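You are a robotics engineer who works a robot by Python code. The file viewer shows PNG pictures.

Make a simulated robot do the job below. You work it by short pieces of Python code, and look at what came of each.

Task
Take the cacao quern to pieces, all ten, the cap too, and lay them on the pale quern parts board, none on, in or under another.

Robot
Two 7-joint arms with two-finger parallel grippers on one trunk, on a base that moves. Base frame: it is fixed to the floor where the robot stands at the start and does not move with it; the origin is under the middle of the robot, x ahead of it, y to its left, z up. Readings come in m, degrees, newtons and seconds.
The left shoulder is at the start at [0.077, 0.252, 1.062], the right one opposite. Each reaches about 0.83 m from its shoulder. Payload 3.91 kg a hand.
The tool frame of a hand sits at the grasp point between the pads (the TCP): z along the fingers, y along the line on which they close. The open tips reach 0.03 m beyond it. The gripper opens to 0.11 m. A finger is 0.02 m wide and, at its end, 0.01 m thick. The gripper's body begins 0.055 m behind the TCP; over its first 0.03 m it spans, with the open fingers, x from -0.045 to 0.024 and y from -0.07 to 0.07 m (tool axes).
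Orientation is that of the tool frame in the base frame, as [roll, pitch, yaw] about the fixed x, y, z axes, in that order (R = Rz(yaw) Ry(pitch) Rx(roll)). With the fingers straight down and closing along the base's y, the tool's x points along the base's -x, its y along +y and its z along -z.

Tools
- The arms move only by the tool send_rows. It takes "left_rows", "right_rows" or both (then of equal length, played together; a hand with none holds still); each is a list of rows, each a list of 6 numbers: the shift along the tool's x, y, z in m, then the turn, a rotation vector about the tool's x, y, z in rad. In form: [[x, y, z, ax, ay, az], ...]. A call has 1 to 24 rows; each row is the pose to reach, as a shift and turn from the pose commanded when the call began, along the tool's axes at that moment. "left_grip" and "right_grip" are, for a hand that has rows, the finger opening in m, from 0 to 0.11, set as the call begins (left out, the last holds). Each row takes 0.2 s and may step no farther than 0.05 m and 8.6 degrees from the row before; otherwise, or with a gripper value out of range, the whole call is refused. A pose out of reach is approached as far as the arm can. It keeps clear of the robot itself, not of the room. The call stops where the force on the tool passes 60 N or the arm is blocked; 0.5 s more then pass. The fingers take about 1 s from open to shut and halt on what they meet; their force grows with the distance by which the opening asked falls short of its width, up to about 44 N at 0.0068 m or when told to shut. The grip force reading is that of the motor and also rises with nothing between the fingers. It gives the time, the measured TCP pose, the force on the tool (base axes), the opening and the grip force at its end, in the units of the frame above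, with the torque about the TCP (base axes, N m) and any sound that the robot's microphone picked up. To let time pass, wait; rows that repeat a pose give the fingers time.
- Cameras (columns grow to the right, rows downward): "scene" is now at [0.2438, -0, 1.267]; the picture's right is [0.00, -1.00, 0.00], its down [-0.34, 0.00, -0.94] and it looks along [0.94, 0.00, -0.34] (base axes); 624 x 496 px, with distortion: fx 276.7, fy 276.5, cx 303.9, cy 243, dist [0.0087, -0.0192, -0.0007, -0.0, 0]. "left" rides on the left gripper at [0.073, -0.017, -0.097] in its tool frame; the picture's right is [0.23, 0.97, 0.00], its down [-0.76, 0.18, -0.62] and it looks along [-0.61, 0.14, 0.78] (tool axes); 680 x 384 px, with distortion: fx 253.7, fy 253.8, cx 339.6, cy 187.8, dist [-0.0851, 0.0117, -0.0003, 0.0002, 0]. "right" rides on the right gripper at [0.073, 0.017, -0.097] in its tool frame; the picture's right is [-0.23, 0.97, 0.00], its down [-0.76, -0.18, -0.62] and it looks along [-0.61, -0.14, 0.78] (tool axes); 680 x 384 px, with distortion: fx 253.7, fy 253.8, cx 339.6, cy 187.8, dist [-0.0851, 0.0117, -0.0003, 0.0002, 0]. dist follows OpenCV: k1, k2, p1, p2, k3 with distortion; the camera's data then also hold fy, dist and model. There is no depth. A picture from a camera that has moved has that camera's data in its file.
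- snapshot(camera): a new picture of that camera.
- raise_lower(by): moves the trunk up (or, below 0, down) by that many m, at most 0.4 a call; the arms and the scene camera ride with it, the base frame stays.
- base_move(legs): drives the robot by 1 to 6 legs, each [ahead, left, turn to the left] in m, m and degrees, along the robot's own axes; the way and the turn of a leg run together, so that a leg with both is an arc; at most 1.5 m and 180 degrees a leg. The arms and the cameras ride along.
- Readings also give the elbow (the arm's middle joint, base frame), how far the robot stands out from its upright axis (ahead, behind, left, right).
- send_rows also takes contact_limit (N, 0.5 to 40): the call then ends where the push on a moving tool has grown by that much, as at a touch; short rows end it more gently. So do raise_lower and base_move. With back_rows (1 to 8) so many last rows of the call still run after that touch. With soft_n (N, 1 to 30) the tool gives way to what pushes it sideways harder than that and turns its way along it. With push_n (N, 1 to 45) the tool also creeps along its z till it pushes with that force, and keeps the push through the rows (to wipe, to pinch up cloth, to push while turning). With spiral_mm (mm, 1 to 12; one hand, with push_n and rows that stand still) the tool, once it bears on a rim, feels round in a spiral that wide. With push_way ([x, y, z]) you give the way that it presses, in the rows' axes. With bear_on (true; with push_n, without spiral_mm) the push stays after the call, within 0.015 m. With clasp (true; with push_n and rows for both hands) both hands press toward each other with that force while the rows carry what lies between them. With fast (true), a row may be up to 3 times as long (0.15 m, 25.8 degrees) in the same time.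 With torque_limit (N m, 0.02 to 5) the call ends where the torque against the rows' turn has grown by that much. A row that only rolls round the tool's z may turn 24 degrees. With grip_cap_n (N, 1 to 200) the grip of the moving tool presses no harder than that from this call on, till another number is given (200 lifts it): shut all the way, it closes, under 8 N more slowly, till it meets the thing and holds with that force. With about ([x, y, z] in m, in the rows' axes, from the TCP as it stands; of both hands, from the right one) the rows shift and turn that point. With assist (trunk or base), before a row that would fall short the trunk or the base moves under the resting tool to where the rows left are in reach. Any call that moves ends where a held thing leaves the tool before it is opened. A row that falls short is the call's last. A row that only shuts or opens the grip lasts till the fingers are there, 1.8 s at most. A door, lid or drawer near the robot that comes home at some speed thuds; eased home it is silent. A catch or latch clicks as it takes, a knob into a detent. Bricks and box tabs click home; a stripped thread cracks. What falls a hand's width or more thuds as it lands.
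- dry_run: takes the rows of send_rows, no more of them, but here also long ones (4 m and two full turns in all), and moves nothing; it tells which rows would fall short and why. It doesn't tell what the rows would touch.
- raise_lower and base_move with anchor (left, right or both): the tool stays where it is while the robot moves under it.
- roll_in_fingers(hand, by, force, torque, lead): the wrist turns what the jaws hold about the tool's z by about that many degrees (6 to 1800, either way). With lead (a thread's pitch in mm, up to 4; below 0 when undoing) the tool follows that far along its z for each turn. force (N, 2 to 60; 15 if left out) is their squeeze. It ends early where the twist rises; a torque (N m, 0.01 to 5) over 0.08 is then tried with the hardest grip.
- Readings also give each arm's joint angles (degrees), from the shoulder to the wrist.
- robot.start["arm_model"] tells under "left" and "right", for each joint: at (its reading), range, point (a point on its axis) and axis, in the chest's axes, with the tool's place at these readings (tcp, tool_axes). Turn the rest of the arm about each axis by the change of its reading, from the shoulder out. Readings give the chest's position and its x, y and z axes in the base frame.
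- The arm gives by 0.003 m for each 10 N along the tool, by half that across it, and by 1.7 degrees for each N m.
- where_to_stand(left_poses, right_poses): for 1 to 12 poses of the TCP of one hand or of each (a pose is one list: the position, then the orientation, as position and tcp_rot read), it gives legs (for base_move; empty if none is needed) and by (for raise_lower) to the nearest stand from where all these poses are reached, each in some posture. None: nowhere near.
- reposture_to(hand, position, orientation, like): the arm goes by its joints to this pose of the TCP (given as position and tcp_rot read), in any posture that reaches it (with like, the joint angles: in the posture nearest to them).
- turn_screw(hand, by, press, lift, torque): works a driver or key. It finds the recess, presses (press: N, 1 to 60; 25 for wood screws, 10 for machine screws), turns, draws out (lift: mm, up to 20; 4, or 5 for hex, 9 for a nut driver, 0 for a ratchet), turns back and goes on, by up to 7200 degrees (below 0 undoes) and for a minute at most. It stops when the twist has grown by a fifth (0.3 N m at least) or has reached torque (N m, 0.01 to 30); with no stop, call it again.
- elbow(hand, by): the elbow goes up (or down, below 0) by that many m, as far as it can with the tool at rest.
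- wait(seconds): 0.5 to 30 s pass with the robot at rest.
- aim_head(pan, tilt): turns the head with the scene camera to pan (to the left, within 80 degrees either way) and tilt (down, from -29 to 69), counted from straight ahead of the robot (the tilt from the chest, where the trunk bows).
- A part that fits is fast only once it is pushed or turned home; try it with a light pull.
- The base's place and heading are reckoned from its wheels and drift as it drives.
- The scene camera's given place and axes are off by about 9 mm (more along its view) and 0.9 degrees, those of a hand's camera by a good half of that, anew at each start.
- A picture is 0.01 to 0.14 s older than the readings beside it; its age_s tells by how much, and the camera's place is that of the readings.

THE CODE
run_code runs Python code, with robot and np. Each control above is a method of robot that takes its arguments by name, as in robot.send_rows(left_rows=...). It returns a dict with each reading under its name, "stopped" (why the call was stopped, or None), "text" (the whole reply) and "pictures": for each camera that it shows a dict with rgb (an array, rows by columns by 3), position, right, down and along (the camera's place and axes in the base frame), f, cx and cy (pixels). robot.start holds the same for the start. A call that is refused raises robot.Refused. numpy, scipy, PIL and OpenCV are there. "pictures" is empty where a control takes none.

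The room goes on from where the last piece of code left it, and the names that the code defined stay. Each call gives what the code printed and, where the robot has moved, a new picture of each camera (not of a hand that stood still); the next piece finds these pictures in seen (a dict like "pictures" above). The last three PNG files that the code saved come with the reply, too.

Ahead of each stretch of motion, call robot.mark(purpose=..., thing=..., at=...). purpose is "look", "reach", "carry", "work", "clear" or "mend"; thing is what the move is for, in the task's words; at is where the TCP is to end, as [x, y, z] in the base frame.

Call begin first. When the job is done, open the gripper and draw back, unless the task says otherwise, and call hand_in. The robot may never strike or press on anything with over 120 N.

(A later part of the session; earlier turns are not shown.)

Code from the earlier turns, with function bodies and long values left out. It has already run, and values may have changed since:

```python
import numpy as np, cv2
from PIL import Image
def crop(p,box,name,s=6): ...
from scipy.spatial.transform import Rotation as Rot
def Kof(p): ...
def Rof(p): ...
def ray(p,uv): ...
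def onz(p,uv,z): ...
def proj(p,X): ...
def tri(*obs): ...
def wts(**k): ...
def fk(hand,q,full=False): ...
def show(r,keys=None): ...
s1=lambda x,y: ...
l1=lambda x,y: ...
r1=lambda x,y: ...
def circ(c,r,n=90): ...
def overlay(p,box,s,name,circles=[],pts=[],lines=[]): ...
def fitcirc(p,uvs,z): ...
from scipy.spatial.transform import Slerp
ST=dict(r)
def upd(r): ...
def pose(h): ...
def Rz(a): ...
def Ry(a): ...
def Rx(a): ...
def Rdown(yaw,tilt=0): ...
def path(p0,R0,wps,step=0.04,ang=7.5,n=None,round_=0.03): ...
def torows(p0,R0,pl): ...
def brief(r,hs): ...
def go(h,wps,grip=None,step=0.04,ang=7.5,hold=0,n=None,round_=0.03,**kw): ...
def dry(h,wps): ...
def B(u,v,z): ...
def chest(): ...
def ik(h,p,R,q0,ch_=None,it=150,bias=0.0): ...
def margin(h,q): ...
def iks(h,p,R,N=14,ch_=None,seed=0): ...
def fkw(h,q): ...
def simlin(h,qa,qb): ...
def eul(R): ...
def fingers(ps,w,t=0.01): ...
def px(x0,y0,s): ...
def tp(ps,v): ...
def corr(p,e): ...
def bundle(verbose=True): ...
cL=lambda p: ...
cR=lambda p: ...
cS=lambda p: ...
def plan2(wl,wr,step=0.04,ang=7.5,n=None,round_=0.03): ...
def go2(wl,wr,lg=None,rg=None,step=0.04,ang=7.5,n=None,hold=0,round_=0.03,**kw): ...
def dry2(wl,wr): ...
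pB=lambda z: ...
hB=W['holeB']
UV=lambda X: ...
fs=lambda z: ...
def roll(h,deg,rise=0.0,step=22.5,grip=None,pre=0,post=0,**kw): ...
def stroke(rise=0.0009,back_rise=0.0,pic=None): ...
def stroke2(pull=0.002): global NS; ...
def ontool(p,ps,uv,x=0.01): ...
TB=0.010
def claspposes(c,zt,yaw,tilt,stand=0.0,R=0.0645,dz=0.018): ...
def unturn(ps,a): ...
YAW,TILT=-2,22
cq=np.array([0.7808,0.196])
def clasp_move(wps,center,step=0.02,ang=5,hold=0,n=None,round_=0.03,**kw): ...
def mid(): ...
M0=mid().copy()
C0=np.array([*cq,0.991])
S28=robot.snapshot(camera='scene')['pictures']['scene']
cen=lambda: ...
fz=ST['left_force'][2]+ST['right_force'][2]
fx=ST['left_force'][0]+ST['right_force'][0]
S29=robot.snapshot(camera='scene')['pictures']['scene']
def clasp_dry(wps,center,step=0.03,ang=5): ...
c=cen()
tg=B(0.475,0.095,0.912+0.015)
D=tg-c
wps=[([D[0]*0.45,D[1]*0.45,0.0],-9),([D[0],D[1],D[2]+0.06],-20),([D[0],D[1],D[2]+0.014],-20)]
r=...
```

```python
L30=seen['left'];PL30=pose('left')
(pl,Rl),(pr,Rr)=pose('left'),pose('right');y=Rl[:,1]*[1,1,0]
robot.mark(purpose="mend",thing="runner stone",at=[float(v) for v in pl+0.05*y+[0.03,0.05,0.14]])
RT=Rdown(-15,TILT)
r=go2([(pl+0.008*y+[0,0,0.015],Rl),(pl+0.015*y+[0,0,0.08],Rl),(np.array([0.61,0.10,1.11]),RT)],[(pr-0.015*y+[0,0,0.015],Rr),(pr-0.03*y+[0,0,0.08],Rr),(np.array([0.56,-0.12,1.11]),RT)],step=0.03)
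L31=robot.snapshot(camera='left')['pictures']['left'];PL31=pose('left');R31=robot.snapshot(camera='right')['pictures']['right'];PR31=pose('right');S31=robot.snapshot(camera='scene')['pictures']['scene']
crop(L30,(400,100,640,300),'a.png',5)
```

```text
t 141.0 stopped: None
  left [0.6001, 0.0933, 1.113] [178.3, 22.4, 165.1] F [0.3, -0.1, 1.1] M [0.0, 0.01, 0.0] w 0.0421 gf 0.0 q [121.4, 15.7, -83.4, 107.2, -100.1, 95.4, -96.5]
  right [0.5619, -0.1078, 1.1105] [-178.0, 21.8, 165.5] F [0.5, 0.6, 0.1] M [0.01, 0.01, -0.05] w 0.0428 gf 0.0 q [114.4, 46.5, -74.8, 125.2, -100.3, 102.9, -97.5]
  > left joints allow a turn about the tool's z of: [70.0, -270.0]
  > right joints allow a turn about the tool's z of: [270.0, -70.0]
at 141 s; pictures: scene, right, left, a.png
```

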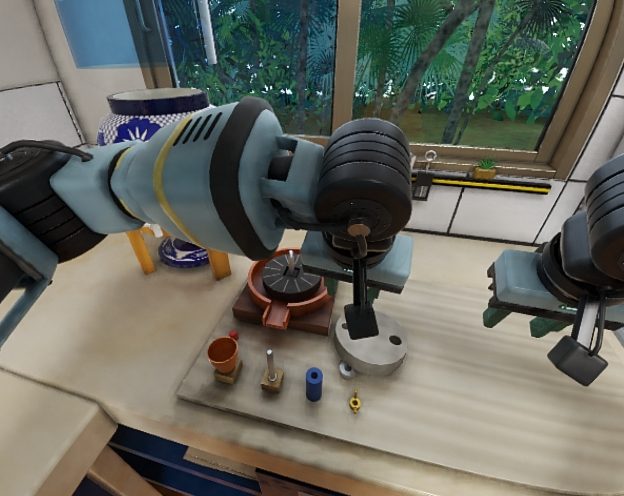

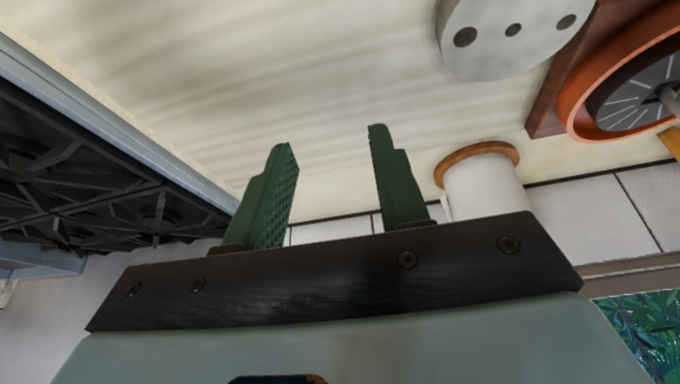

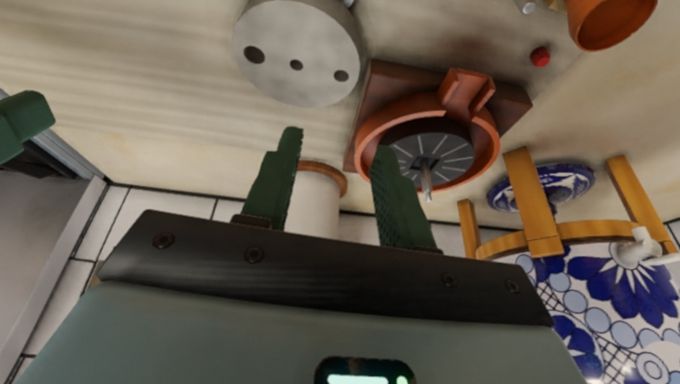

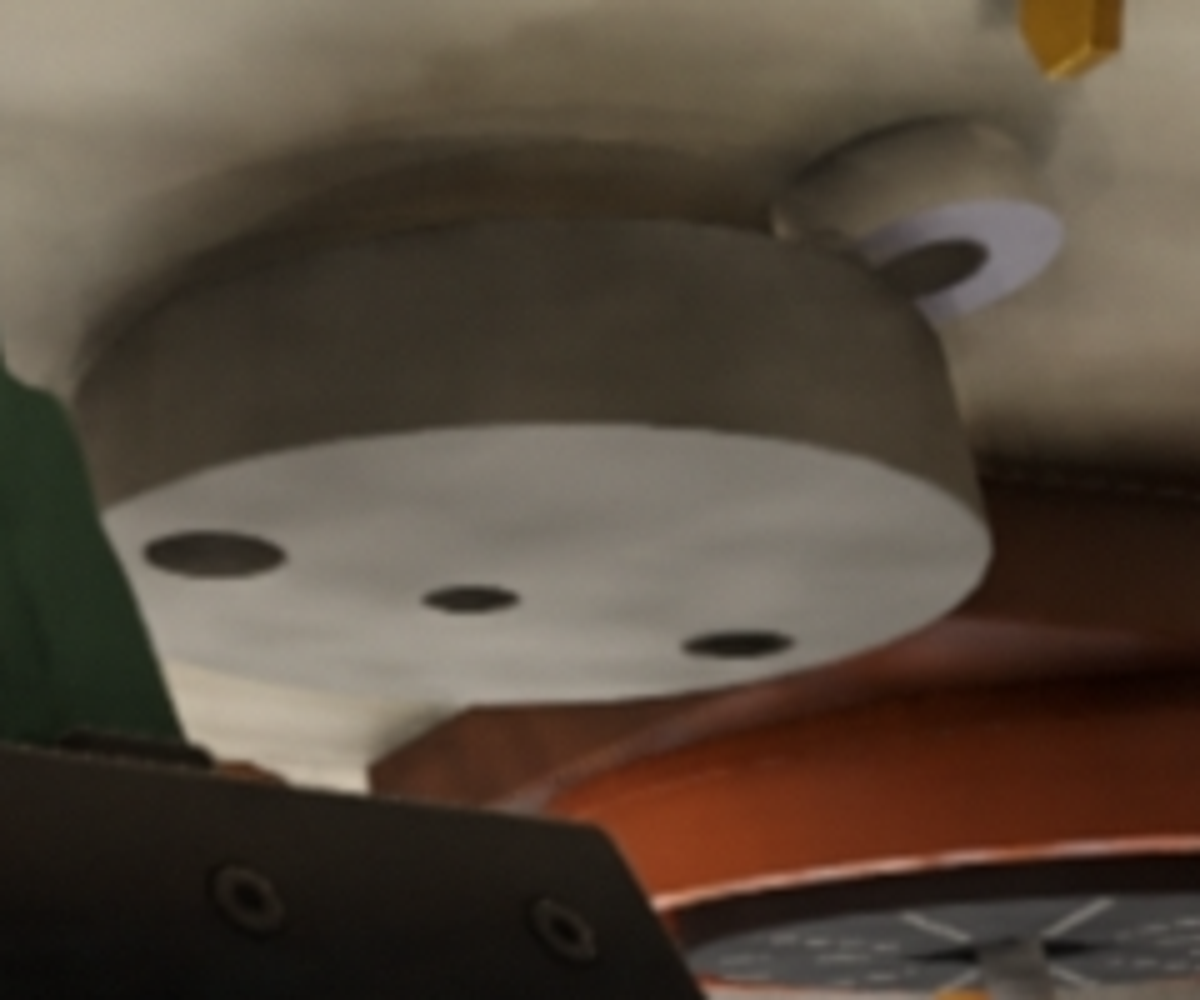

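```python
crop(L31,(215,0,395,125),'a.png',7);crop(R31,(420,0,620,110),'b.png',6);crop(S31,(300,295,430,425),'c.png',8)
l30=px(400,100,5)
# rows were built in the measured (bent) tool axes but are run in the commanded ones
Rc=Rdown(YAW,TILT)
for nm,e in [('left',[178.6,21.9,178.7]),('right',[-178.4,21.4,177.4])]:
    Rm=Rot.from_euler('xyz',e,degrees=True).as_matrix()
    for d in [np.array([D[0]*.45,D[1]*.45,0]),D]: print(nm,'path error mm',((Rc@Rm.T@d-d)*1000).round(1))
```

```text
left path error mm [-3.   2.3  3.1]
left path error mm [-6.6  1.9  6.9]
right path error mm [ 3.  -2.  -4.8]
right path error mm [  8.3  -1.  -10.7]
at 141 s; pictures: a.png, b.png, c.png
```

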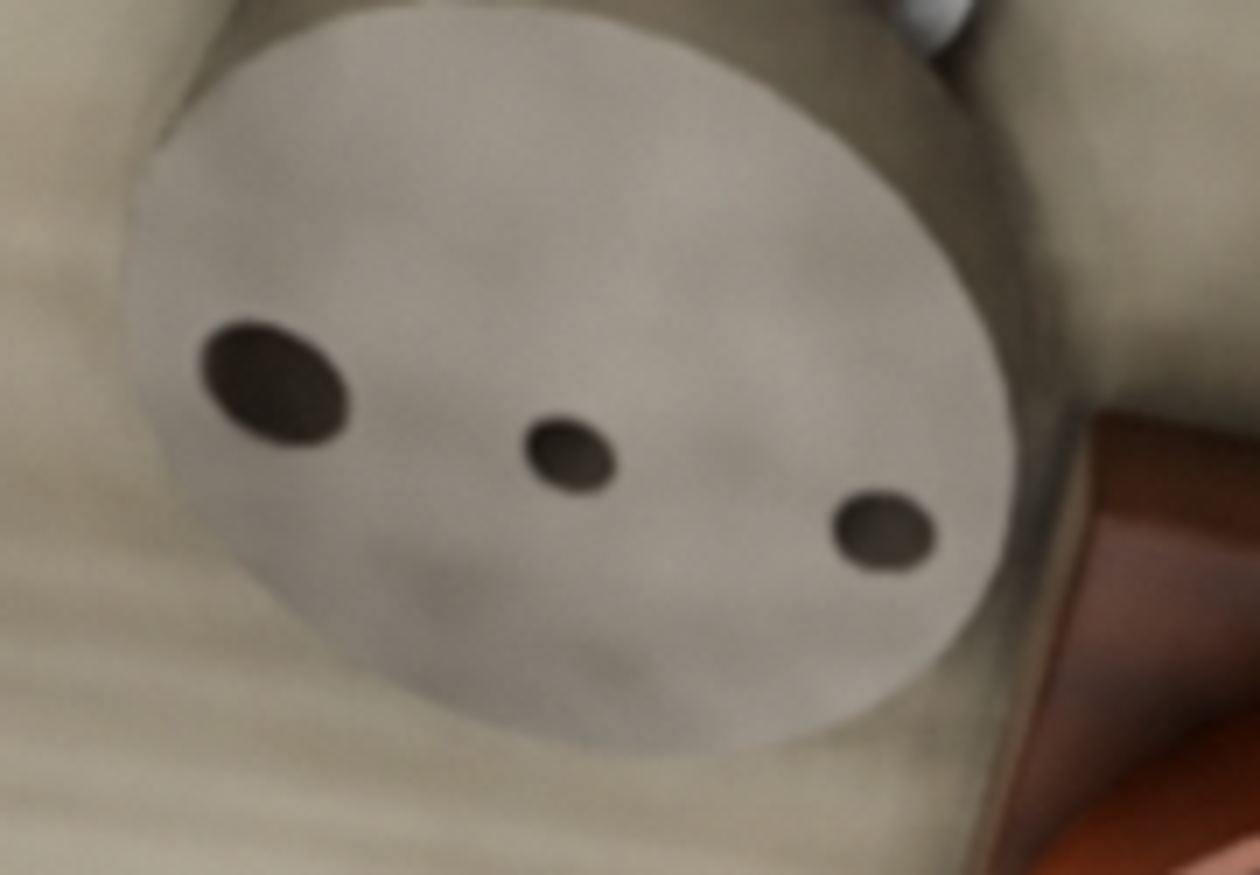

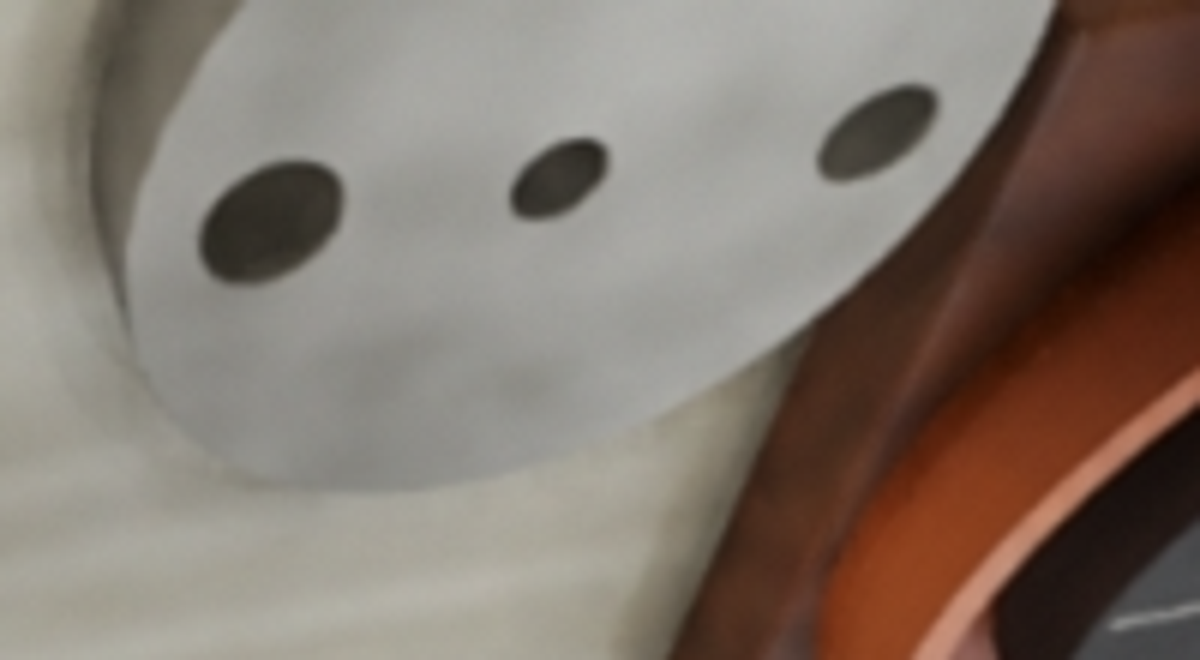

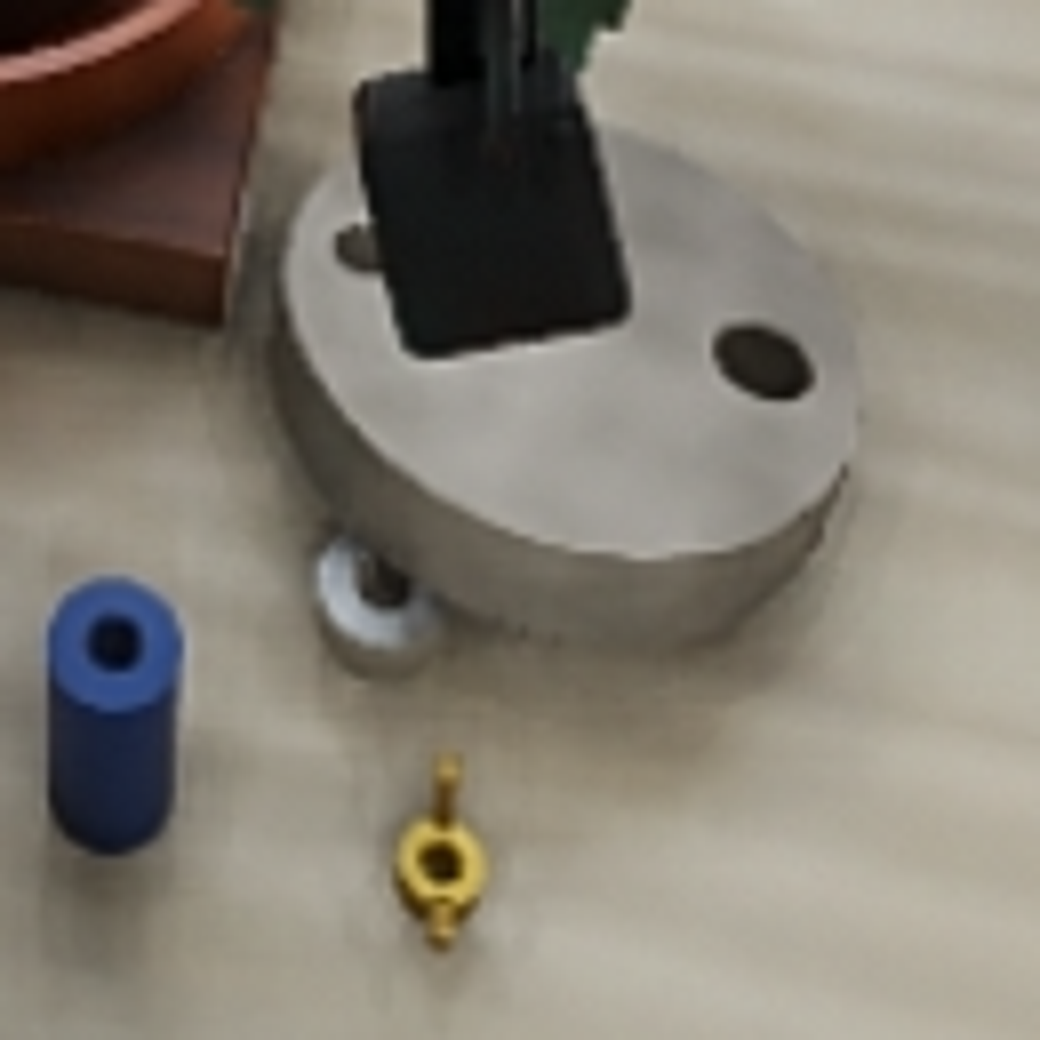

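```python
l31,r31,s31=px(215,0,7),px(420,0,6),px(300,295,8)
hc=tri((cL(L31),l31(570,455)),(cR(R31),r31(559,179)),(cL(L30),l30(470,600)))
hf=tri((cL(L31),l31(275,384)),(cR(R31),r31(271,222)),(cL(L30),l30(215,553)),(cS(S31),s31(764,361)))
hp_=tri((cL(L31),l31(884,531)),(cR(R31),r31(877,133)),(cL(L30),l30(738,645)))
ws=tri((cL(L30),l30(935,265)),(cS(S31),s31(380,583)))
pf=tri((cL(L31),l31(1098,518)),(cR(R31),r31(1075,35)),(cS(S31),s31(228,258)))
nt=tri((cL(L30),(629,77)),(cS(S31),s31(441,862)))
for n,x in [('centre',hc),('feed',hf),('peg hole',hp_),('washer',ws),('plinth FR',pf),('nut',nt)]: print(n,x,UV(x[0]))
crop(L31,(340,50,540,215),'a.png',6);crop(R31,(550,0,680,150),'b.png',7);crop(S31,(240,240,340,335),'c.png',10)
```

```text
centre (array([0.6525, 0.0386, 0.9485]), [0.0009, 0.0003, 0.0006]) [0.2996 0.1652]
feed (array([ 0.6415, -0.0031,  0.9464]), [0.0009, 0.0003, 0.0003, 0.0005]) [0.3426 0.1618]
peg hole (array([0.6639, 0.0842, 0.9509]), [0.001, 0.0007, 0.0004]) [0.2527 0.1683]
washer (array([0.5961, 0.0833, 0.9257]), [0.0002, 0.0002]) [0.2657 0.1017]
plinth FR (array([0.6669, 0.1161, 0.942 ]), [0.0005, 0.001, 0.0006]) [0.2207 0.1656]
nut (array([0.5419, 0.0745, 0.9205]), [0.0006, 0.0006]) [0.2839 0.0499]
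at 141 s; pictures: a.png, b.png, c.png
```

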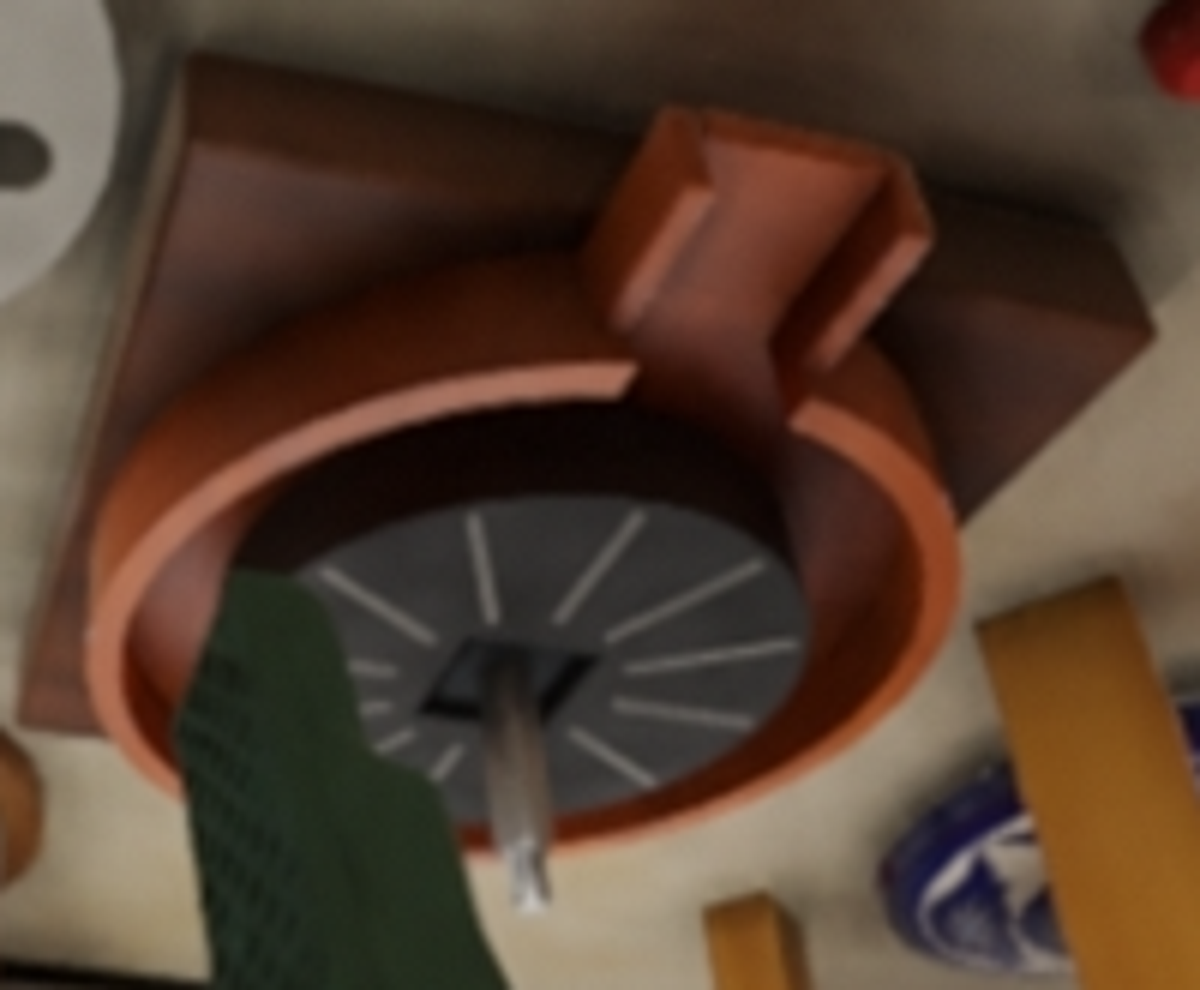

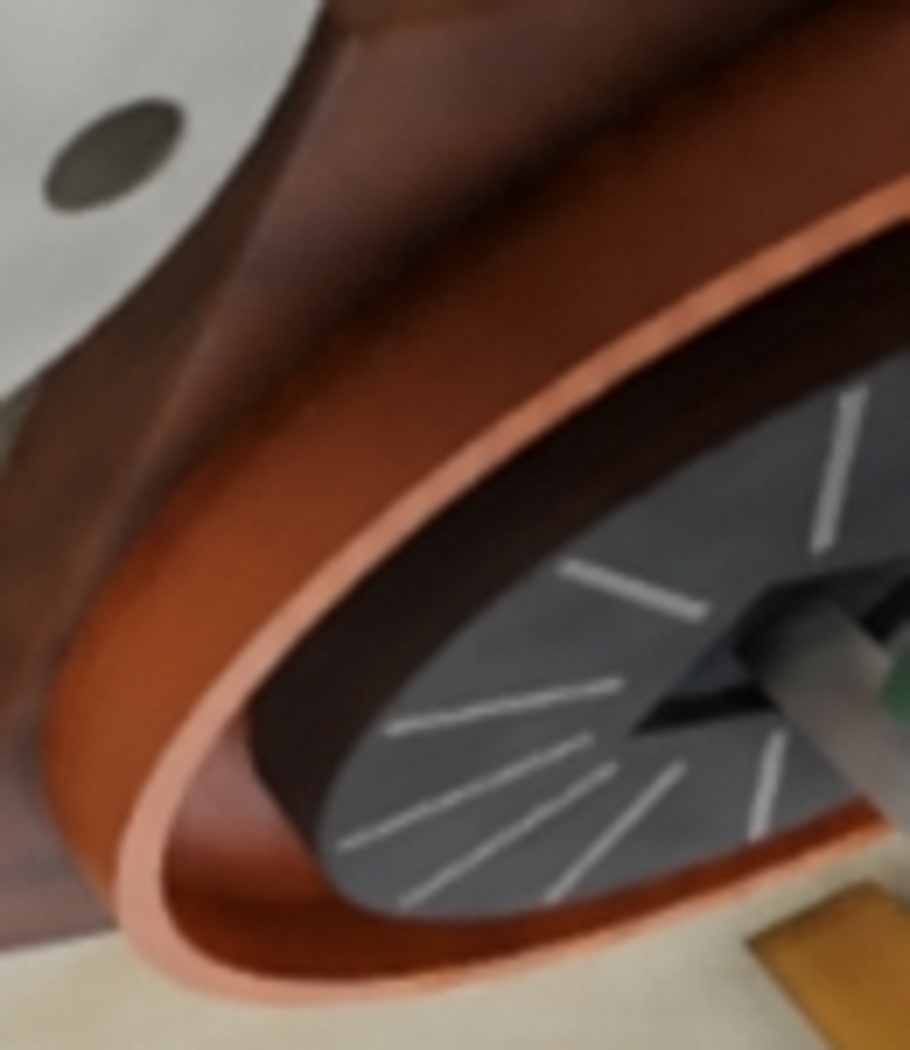

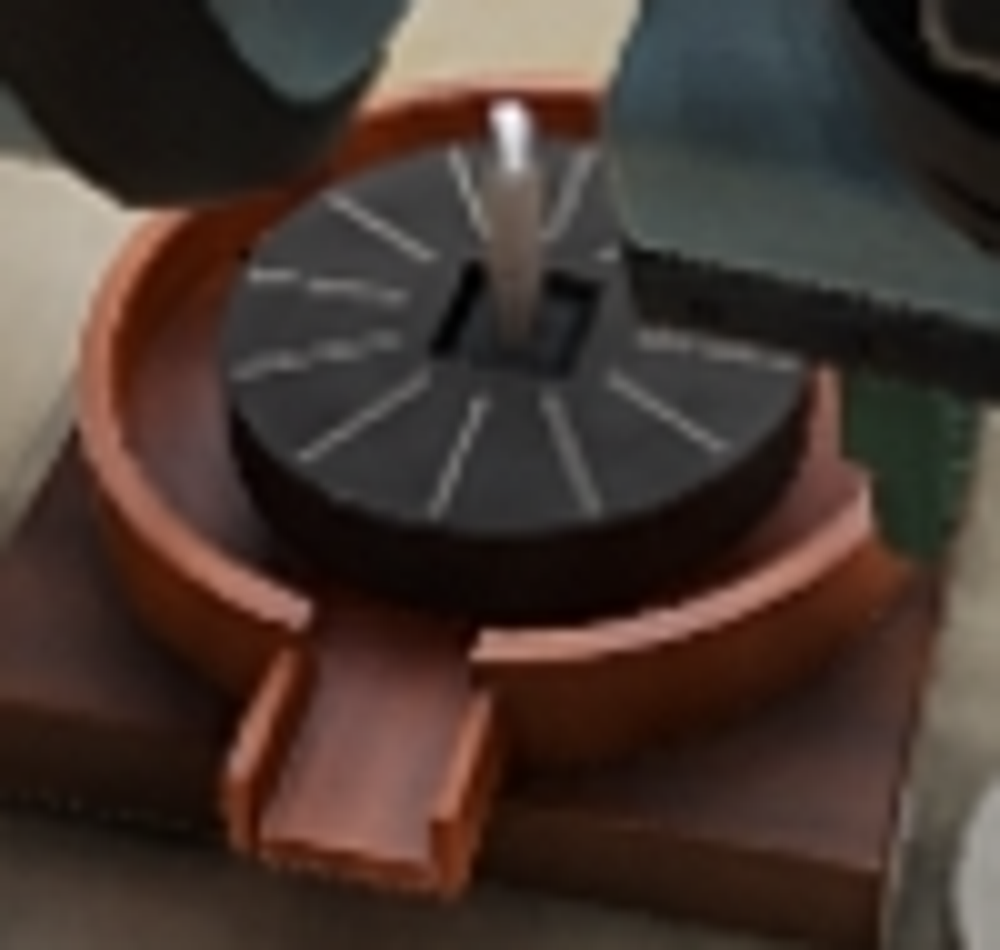

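```python
G=0.032
def clasp_frame(c,Q,yaw,tilt,stand=0.0,zt=-0.009,toe=1.8):
    """hands about a disc with centre c and attitude Q; zt: lowest fingertip corner above the disc's mid plane"""
    out=[]
    for s,(p,R) in zip((1,-1),claspposes([0,0],zt,yaw,tilt,stand)):
        piv=p+R@np.array([0,-s*(G/2+TB),0.018]);T=Rot.from_rotvec(np.radians(-s*toe)*(Rz(yaw)@[1,0,0])).as_matrix()
        out.append((np.array(c)+Q@(piv+T@(p-piv)),Q@T@R))
    return out
a_=np.radians(138);Q0=Rot.from_rotvec(np.radians(5.8)*np.array([np.sin(a_),-np.cos(a_),0])).as_matrix();print('normal',Q0[:,2])
CR=hc[0]-0.015*Q0[:,2];print(CR)
A=clasp_frame(CR,Q0,17,20,0.005,zt=-0.008)
for p,R in A:
    print(p,'z axis',R[:,2],'tips',[(p+R@np.array([x,y,0.03])).round(4) for x,y in[(0.01,-G/2-0.01),(0.01,G/2+0.01)]])
p,R=A[0];cs=[p+R@np.array([x,0.06,z]) for x in(-0.024,0.024) for z in(-0.055,-0.085)];print('left body corners',np.array(cs).round(3),'peg',hB)
up=[(p+[0,0,0.07],R) for p,R in A]
fin=clasp_frame(B(0.48,0.10,0.927),np.eye(3),-15,20,zt=-0.008)
dry2([up[0],A[0],fin[0]],[up[1],A[1],fin[1]])
```

```text
normal [ 0.0751 -0.0676  0.9949]
[0.6514 0.0397 0.9335]
[0.6195 0.1278 0.9649] z axis [ 0.2644  0.136  -0.9548] tips [array([0.6258, 0.1045, 0.9319]), array([0.6107, 0.1541, 0.9347])]
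[ 0.675  -0.0552  0.9482] z axis [ 0.2473  0.1923 -0.9497] tips [array([ 0.6806, -0.0766,  0.9138]), array([ 0.6657, -0.0272,  0.9199])]
left body corners [[0.61  0.184 1.028]
 [0.602 0.18  1.056]
 [0.565 0.171 1.014]
 [0.557 0.167 1.042]] peg [0.569  0.2077 0.9326]
every row is in reach
at 141 s; pictures: scene
```

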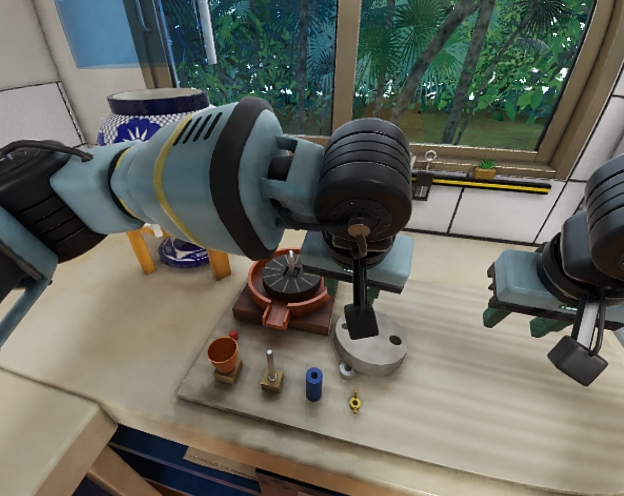

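```python
A=clasp_frame(CR,Q0,17,20,0.005,zt=-0.005)
up=[(p+[0,0,0.075],R) for p,R in A];lo=[(p+[0,0,0.02],R) for p,R in A]
robot.mark(purpose="mend",thing="runner stone",at=[float(v) for v in A[0][0]])
r=go2([up[0],lo[0]],[up[1],lo[1]],lg=G,rg=G,step=0.03)
r=go2([A[0]],[A[1]],step=0.007)
print(pose('left')[0]-A[0][0],pose('right')[0]-A[1][0])
RC={h:pose(h)[1] for h in['left','right']}
print([np.degrees(Rot.from_matrix(RC[h]@A[i][1].T).as_rotvec()).round(2) for i,h in enumerate(['left','right'])])
crop(robot.snapshot(camera='left')['pictures']['left'],(120,30,400,240),'a.png',4);crop(robot.snapshot(camera='right')['pictures']['right'],(280,30,560,240),'b.png',4)
```

```text
t 143.0 stopped: None
  left [0.6218, 0.1263, 0.9889] [176.5, 16.9, -163.8] F [-0.5, 0.5, 0.3] M [-0.01, -0.03, 0.03] w 0.0321 gf 0.1 q [110.7, 15.3, -92.8, 101.4, -105.6, 96.2, -70.0]
  right [0.6775, -0.0567, 0.9694] [173.1, 16.9, -165.2] F [-0.1, -0.2, 0.2] M [0.0, -0.02, -0.03] w 0.0337 gf 0.1 q [98.2, 36.1, -78.9, 96.8, -104.5, 76.9, -143.6]
  > left joints allow a turn about the tool's z of: [100.0, -250.0]
  > right joints allow a turn about the tool's z of: [340.0, -30.0]
t 144.5 stopped: None
  left [0.6216, 0.1293, 0.9682] [176.7, 17.2, -164.1] F [0.3, 0.3, 0.4] M [-0.02, -0.01, -0.02] w 0.0321 gf 0.0 q [109.0, 15.7, -94.4, 101.9, -107.9, 94.6, -69.6]
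  right [0.6759, -0.055, 0.9518] [172.7, 17.0, -165.4] F [-0.7, -0.3, -0.5] M [0.01, 0.01, -0.04] w 0.0334 gf 0.0 q [96.4, 36.3, -79.5, 96.9, -105.8, 75.1, -143.6]
  > left joints allow a turn about the tool's z of: [100.0, -250.0]
  > right joints allow a turn about the tool's z of: [340.0, -30.0]
[0.0019 0.0017 0.0004] [0.0007 0.0004 0.0006]
[array([ 0.04, -0.21, -0.1 ]), array([ 0.24, -0.07, -0.05])]
at 144 s; pictures: scene, right, left, a.png, b.png
```

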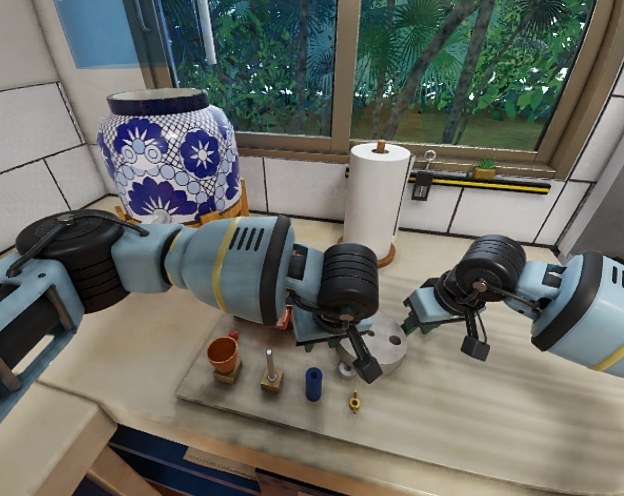

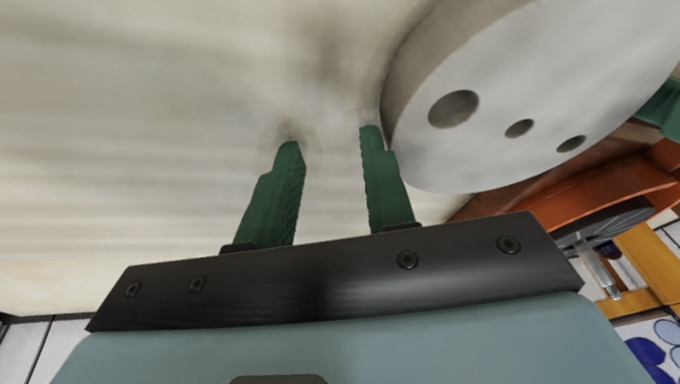

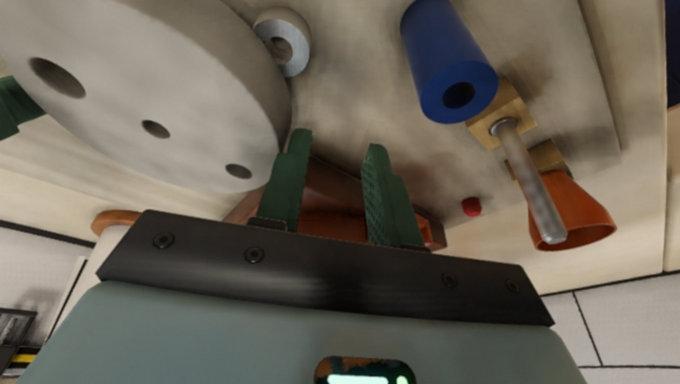

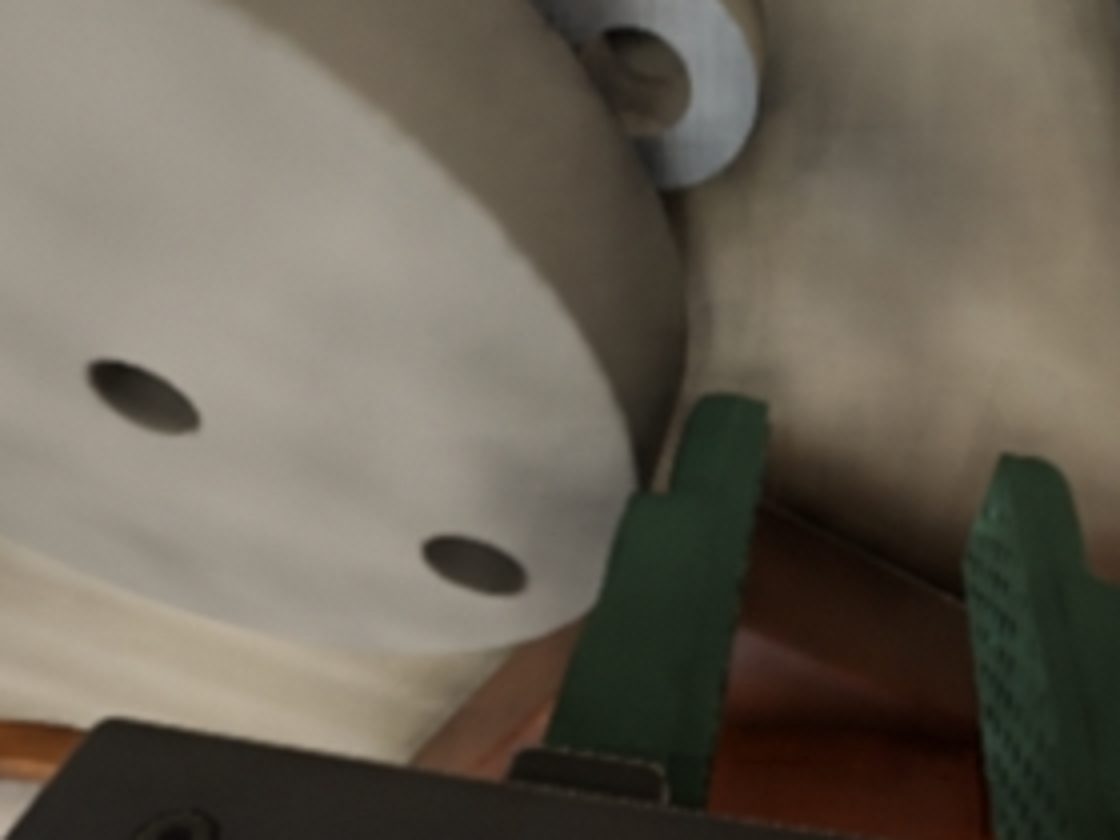

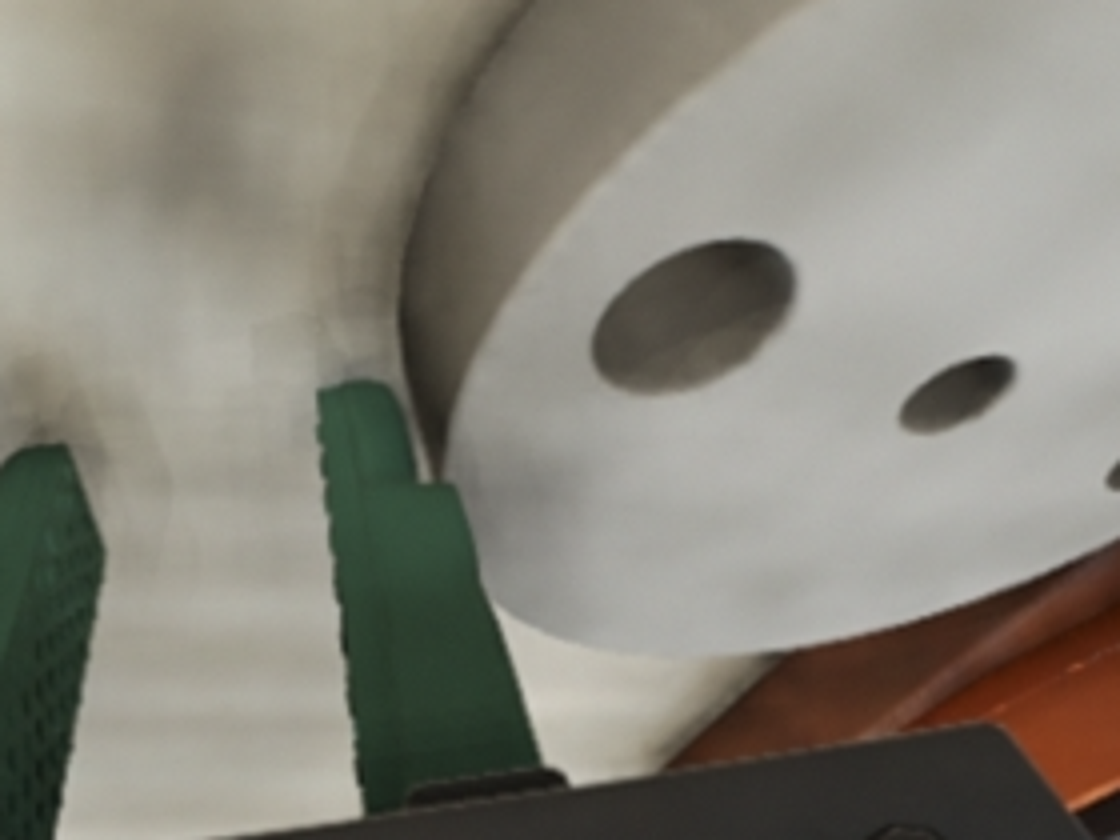

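```python
PN=30
RC={h:Slerp([0,1],Rot.from_matrix([RC[h],A[i][1]]))(0.5).as_matrix() for i,h in enumerate(['left','right'])}
def both_move(wps,center,step=0.012,ang=2.5,hold=0,n=None,round_=0.02,clasp=True,**kw):
    """wps: [(shift of the centre, turn as matrix)] in base axes; rows in the COMMANDED tool axes RC"""
    pth=path(np.zeros(3),np.eye(3),[(np.array(d,float),Q) for d,Q in wps],step,ang,n,round_);pth+=[pth[-1]]*hold
    rows=lambda R0:[[*map(float,R0.T@d),*map(float,R0.T@Rot.from_matrix(Q).as_rotvec())] for d,Q in pth]
    ab=[float(v) for v in RC['right'].T@(np.array(center)-pose('right')[0])]
    if clasp: kw.update(clasp=True,push_n=PN)
    r=upd(robot.send_rows(left_rows=rows(RC['left']),right_rows=rows(RC['right']),about=ab,**kw));brief(r,['left','right'])
    if r['stopped'] is None:
        for h in RC: RC[h]=pth[-1][1]@RC[h]
    d=pose('left')[0]-pose('right')[0];print('  span',np.linalg.norm(d).round(4),'dir',np.degrees(np.arctan2(d[1],d[0])).round(1),'dz',d[2].round(4),'sumF',(np.array(r['left_force'])+r['right_force']).round(1))
    return r
I3=np.eye(3)
r=both_move([([0,0,0],I3)],CR,hold=6)
M0=mid().copy();C0=CR.copy()
if min(np.linalg.norm(r['left_force']),np.linalg.norm(r['right_force']))>24:
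    r=both_move([([0,0,0.016],I3)],cen(),step=0.004,hold=2);print(mid()-M0)
L32=robot.snapshot(camera='left')['pictures']['left'];R32=robot.snapshot(camera='right')['pictures']['right']
```

```text
t 146.0 stopped: None
  left [0.6245, 0.1197, 0.9682] [174.9, 17.2, -164.2] F [-8.3, 29.2, 7.4] M [0.49, 0.14, 0.1] w 0.0286 gf 0.0 q [109.0, 13.0, -94.6, 98.3, -107.2, 95.7, -70.4]
  right [0.6723, -0.0499, 0.9527] [174.6, 16.9, -165.8] F [6.9, -26.6, 0.3] M [-0.52, -0.11, -0.09] w 0.0286 gf 0.0 q [97.0, 35.1, -80.2, 97.6, -107.8, 76.6, -140.8]
  > left joints allow a turn about the tool's z of: [100.0, -250.0]
  > right joints allow a turn about the tool's z of: [340.0, -30.0]
  span 0.1769 dir 105.7 dz 0.0155 sumF [-1.4  2.6  7.7]
t 147.5 stopped: None
  left [0.6261, 0.1192, 0.9801] [174.3, 17.0, -164.2] F [-7.9, 28.4, -2.1] M [0.64, 0.21, 0.08] w 0.0287 gf 0.2 q [110.2, 12.8, -93.8, 97.8, -105.7, 96.9, -71.1]
  right [0.6737, -0.0497, 0.9659] [175.1, 16.8, -165.9] F [8.8, -29.0, -7.9] M [-0.72, -0.19, -0.16] w 0.0283 gf 0.0 q [98.3, 35.0, -79.7, 98.1, -106.9, 78.3, -140.3]
  > left joints allow a turn about the tool's z of: [100.0, -250.0]
  > right joints allow a turn about the tool's z of: [340.0, -30.0]
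  span 0.1761 dir 105.7 dz 0.0142 sumF [  0.9  -0.6 -10. ]
[ 0.0015 -0.0001  0.0125]
at 148 s; pictures: scene, right, left
```

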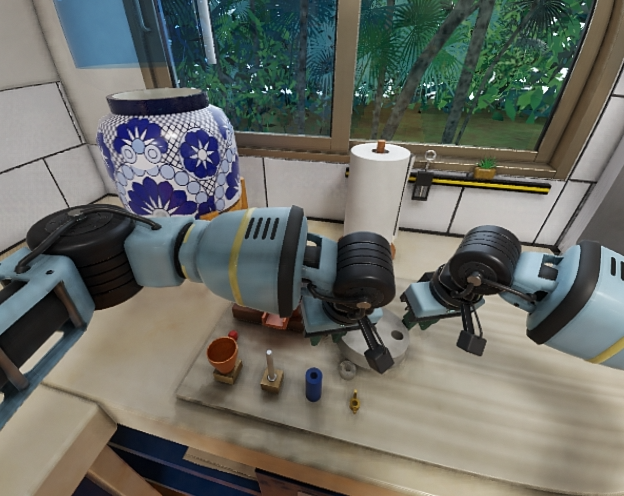

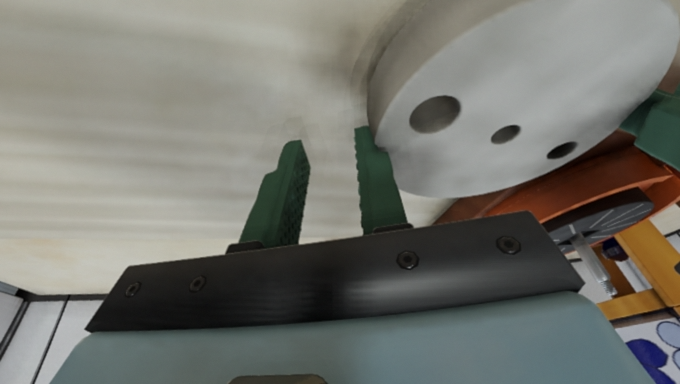

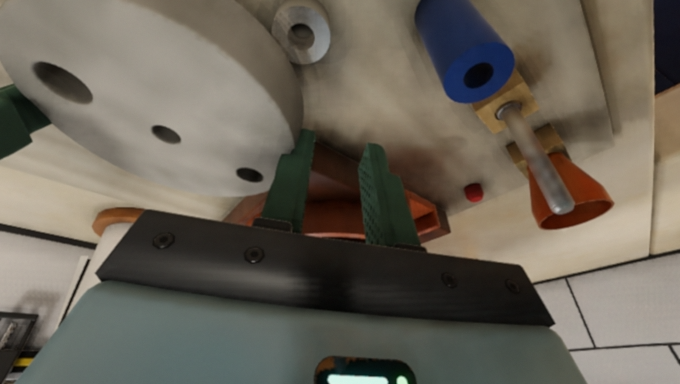

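```python
tg=B(0.48,0.10,0.946);c=cen();D=tg-c;print(D)
robot.mark(purpose="carry",thing="runner stone",at=[float(v) for v in clasp_frame(B(0.48,0.10,0.927),I3,-15,20,zt=-0.005)[0][0]])
r=both_move([(D*0.45,Rz(-14)@Q0.T)],c,step=0.009,ang=1.8,hold=1)
L33=robot.snapshot(camera='left')['pictures']['left'];R33=robot.snapshot(camera='right')['pictures']['right']
Image.fromarray(np.concatenate([np.concatenate([L32['rgb'][:230,:340],R32['rgb'][:230,340:]],1),np.concatenate([L33['rgb'][:230,:340],R33['rgb'][:230,340:]],1)])).resize((1360,920),Image.BICUBIC).save('a.png')
```

```text
[-0.0967 -0.1668 -0.0001]
t 150.1 stopped: None
  left [0.5978, 0.0499, 0.9717] [179.4, 20.0, -176.3] F [-1.4, 30.1, -4.9] M [0.69, 0.12, 0.14] w 0.0286 gf 0.0 q [109.4, 5.5, -94.8, 98.5, -111.6, 91.1, -74.9]
  right [0.6037, -0.1236, 0.9744] [-179.4, 19.8, -178.2] F [1.3, -30.8, -4.0] M [-0.73, -0.09, -0.2] w 0.0283 gf 0.0 q [97.3, 50.5, -79.8, 118.6, -115.1, 83.5, -121.8]
  > left joints allow a turn about the tool's z of: [100.0, -260.0]
  > right joints allow a turn about the tool's z of: [310.0, -50.0]
  span 0.1736 dir 91.9 dz -0.0027 sumF [-0.1 -0.7 -8.9]
at 150 s; pictures: scene, right, left, a.png
```

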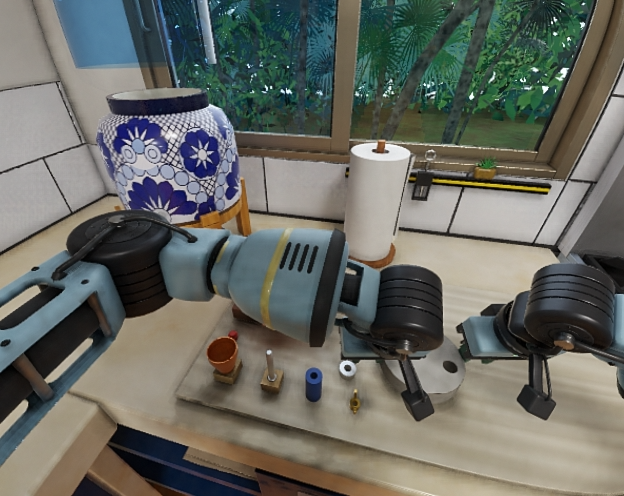

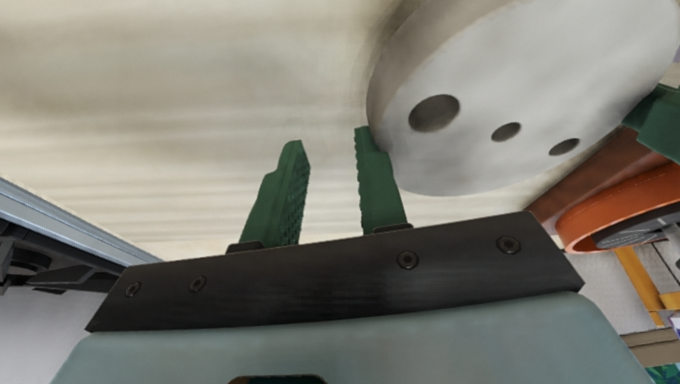

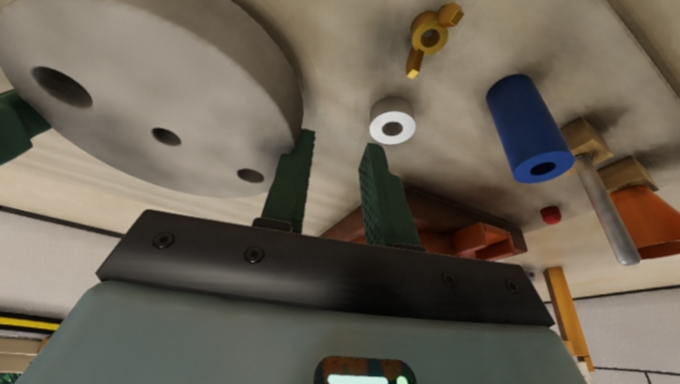

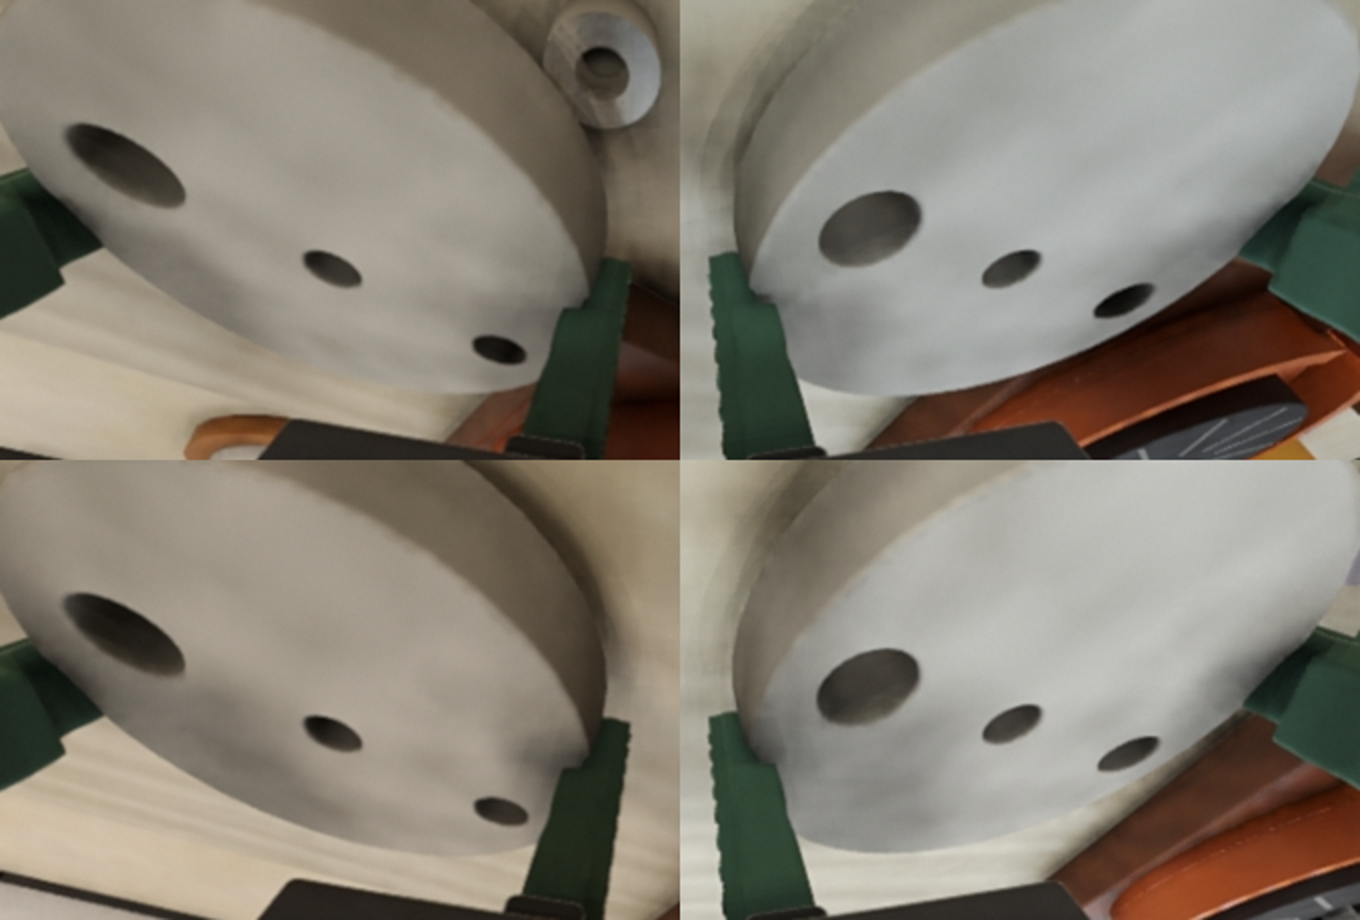

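```python
c=cen();D=B(0.48,0.10,0.935)-c;print(c,D)
r=both_move([(D*[0.6,0.6,0.15],Rz(-11)),(D,Rz(-18))],c,step=0.009,ang=1.8,hold=1)
for i in range(4):
    fz=r['left_force'][2]+r['right_force'][2]
    if fz>-2.5 or r['stopped']: break
    r=both_move([([0,0,-0.009 if i==0 else -0.003],I3)],cen(),step=0.0025,hold=1);print(cen())
```

```text
[ 0.6038 -0.0321  0.9461] [-0.0475 -0.0952 -0.0111]
t 153.0 stopped: None
  left [0.5713, -0.0449, 0.9618] [179.5, 19.9, 165.5] F [7.1, 25.5, -5.4] M [0.66, -0.05, 0.1] w 0.0293 gf 0.0 q [108.5, -7.8, -95.7, 85.9, -112.2, 84.3, -91.0]
  right [0.5247, -0.2136, 0.9627] [-179.8, 20.0, 163.8] F [-7.0, -25.5, -3.9] M [-0.67, 0.14, -0.16] w 0.0289 gf 0.0 q [91.9, 70.1, -78.1, 131.9, -117.9, 83.1, -108.9]
  > left joints allow a turn about the tool's z of: [80.0, -250.0]
  > right joints allow a turn about the tool's z of: [300.0, -60.0]
  span 0.175 dir 74.6 dz -0.0009 sumF [ 0.1  0.  -9.3]
t 154.2 stopped: None
  left [0.5727, -0.0443, 0.9528] [179.4, 20.2, 165.5] F [6.8, 30.8, -1.5] M [0.67, -0.29, 0.11] w 0.0287 gf 0.1 q [107.8, -8.1, -96.5, 85.4, -113.0, 83.8, -90.7]
  right [0.5238, -0.2116, 0.9547] [-179.6, 20.1, 163.6] F [-8.6, -28.5, -2.8] M [-0.71, 0.08, -0.18] w 0.0287 gf 0.0 q [90.9, 69.7, -78.7, 131.8, -119.5, 82.6, -108.3]
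  > left joints allow a turn about the tool's z of: [80.0, -250.0]
  > right joints allow a turn about the tool's z of: [300.0, -60.0]
  span 0.1743 dir 73.7 dz -0.0019 sumF [-1.8  2.3 -4.3]
[ 0.5513 -0.1232  0.9268]
t 155.2 stopped: None
  left [0.5721, -0.0451, 0.9517] [179.4, 20.7, 165.5] F [7.8, 29.1, 1.6] M [0.43, -0.47, 0.13] w 0.0287 gf 0.0 q [107.7, -8.0, -96.8, 85.9, -113.7, 83.4, -90.2]
  right [0.5224, -0.2138, 0.9546] [-179.8, 20.7, 163.7] F [-9.4, -29.6, 2.1] M [-0.66, -0.14, -0.16] w 0.0284 gf 0.0 q [90.5, 69.9, -78.8, 132.0, -120.2, 82.1, -108.1]
  > left joints allow a turn about the tool's z of: [80.0, -250.0]
  > right joints allow a turn about the tool's z of: [300.0, -60.0]
  span 0.1759 dir 73.6 dz -0.0029 sumF [-1.6 -0.5  3.7]
[ 0.5503 -0.1247  0.9262]
at 155 s; pictures: scene, right, left
```

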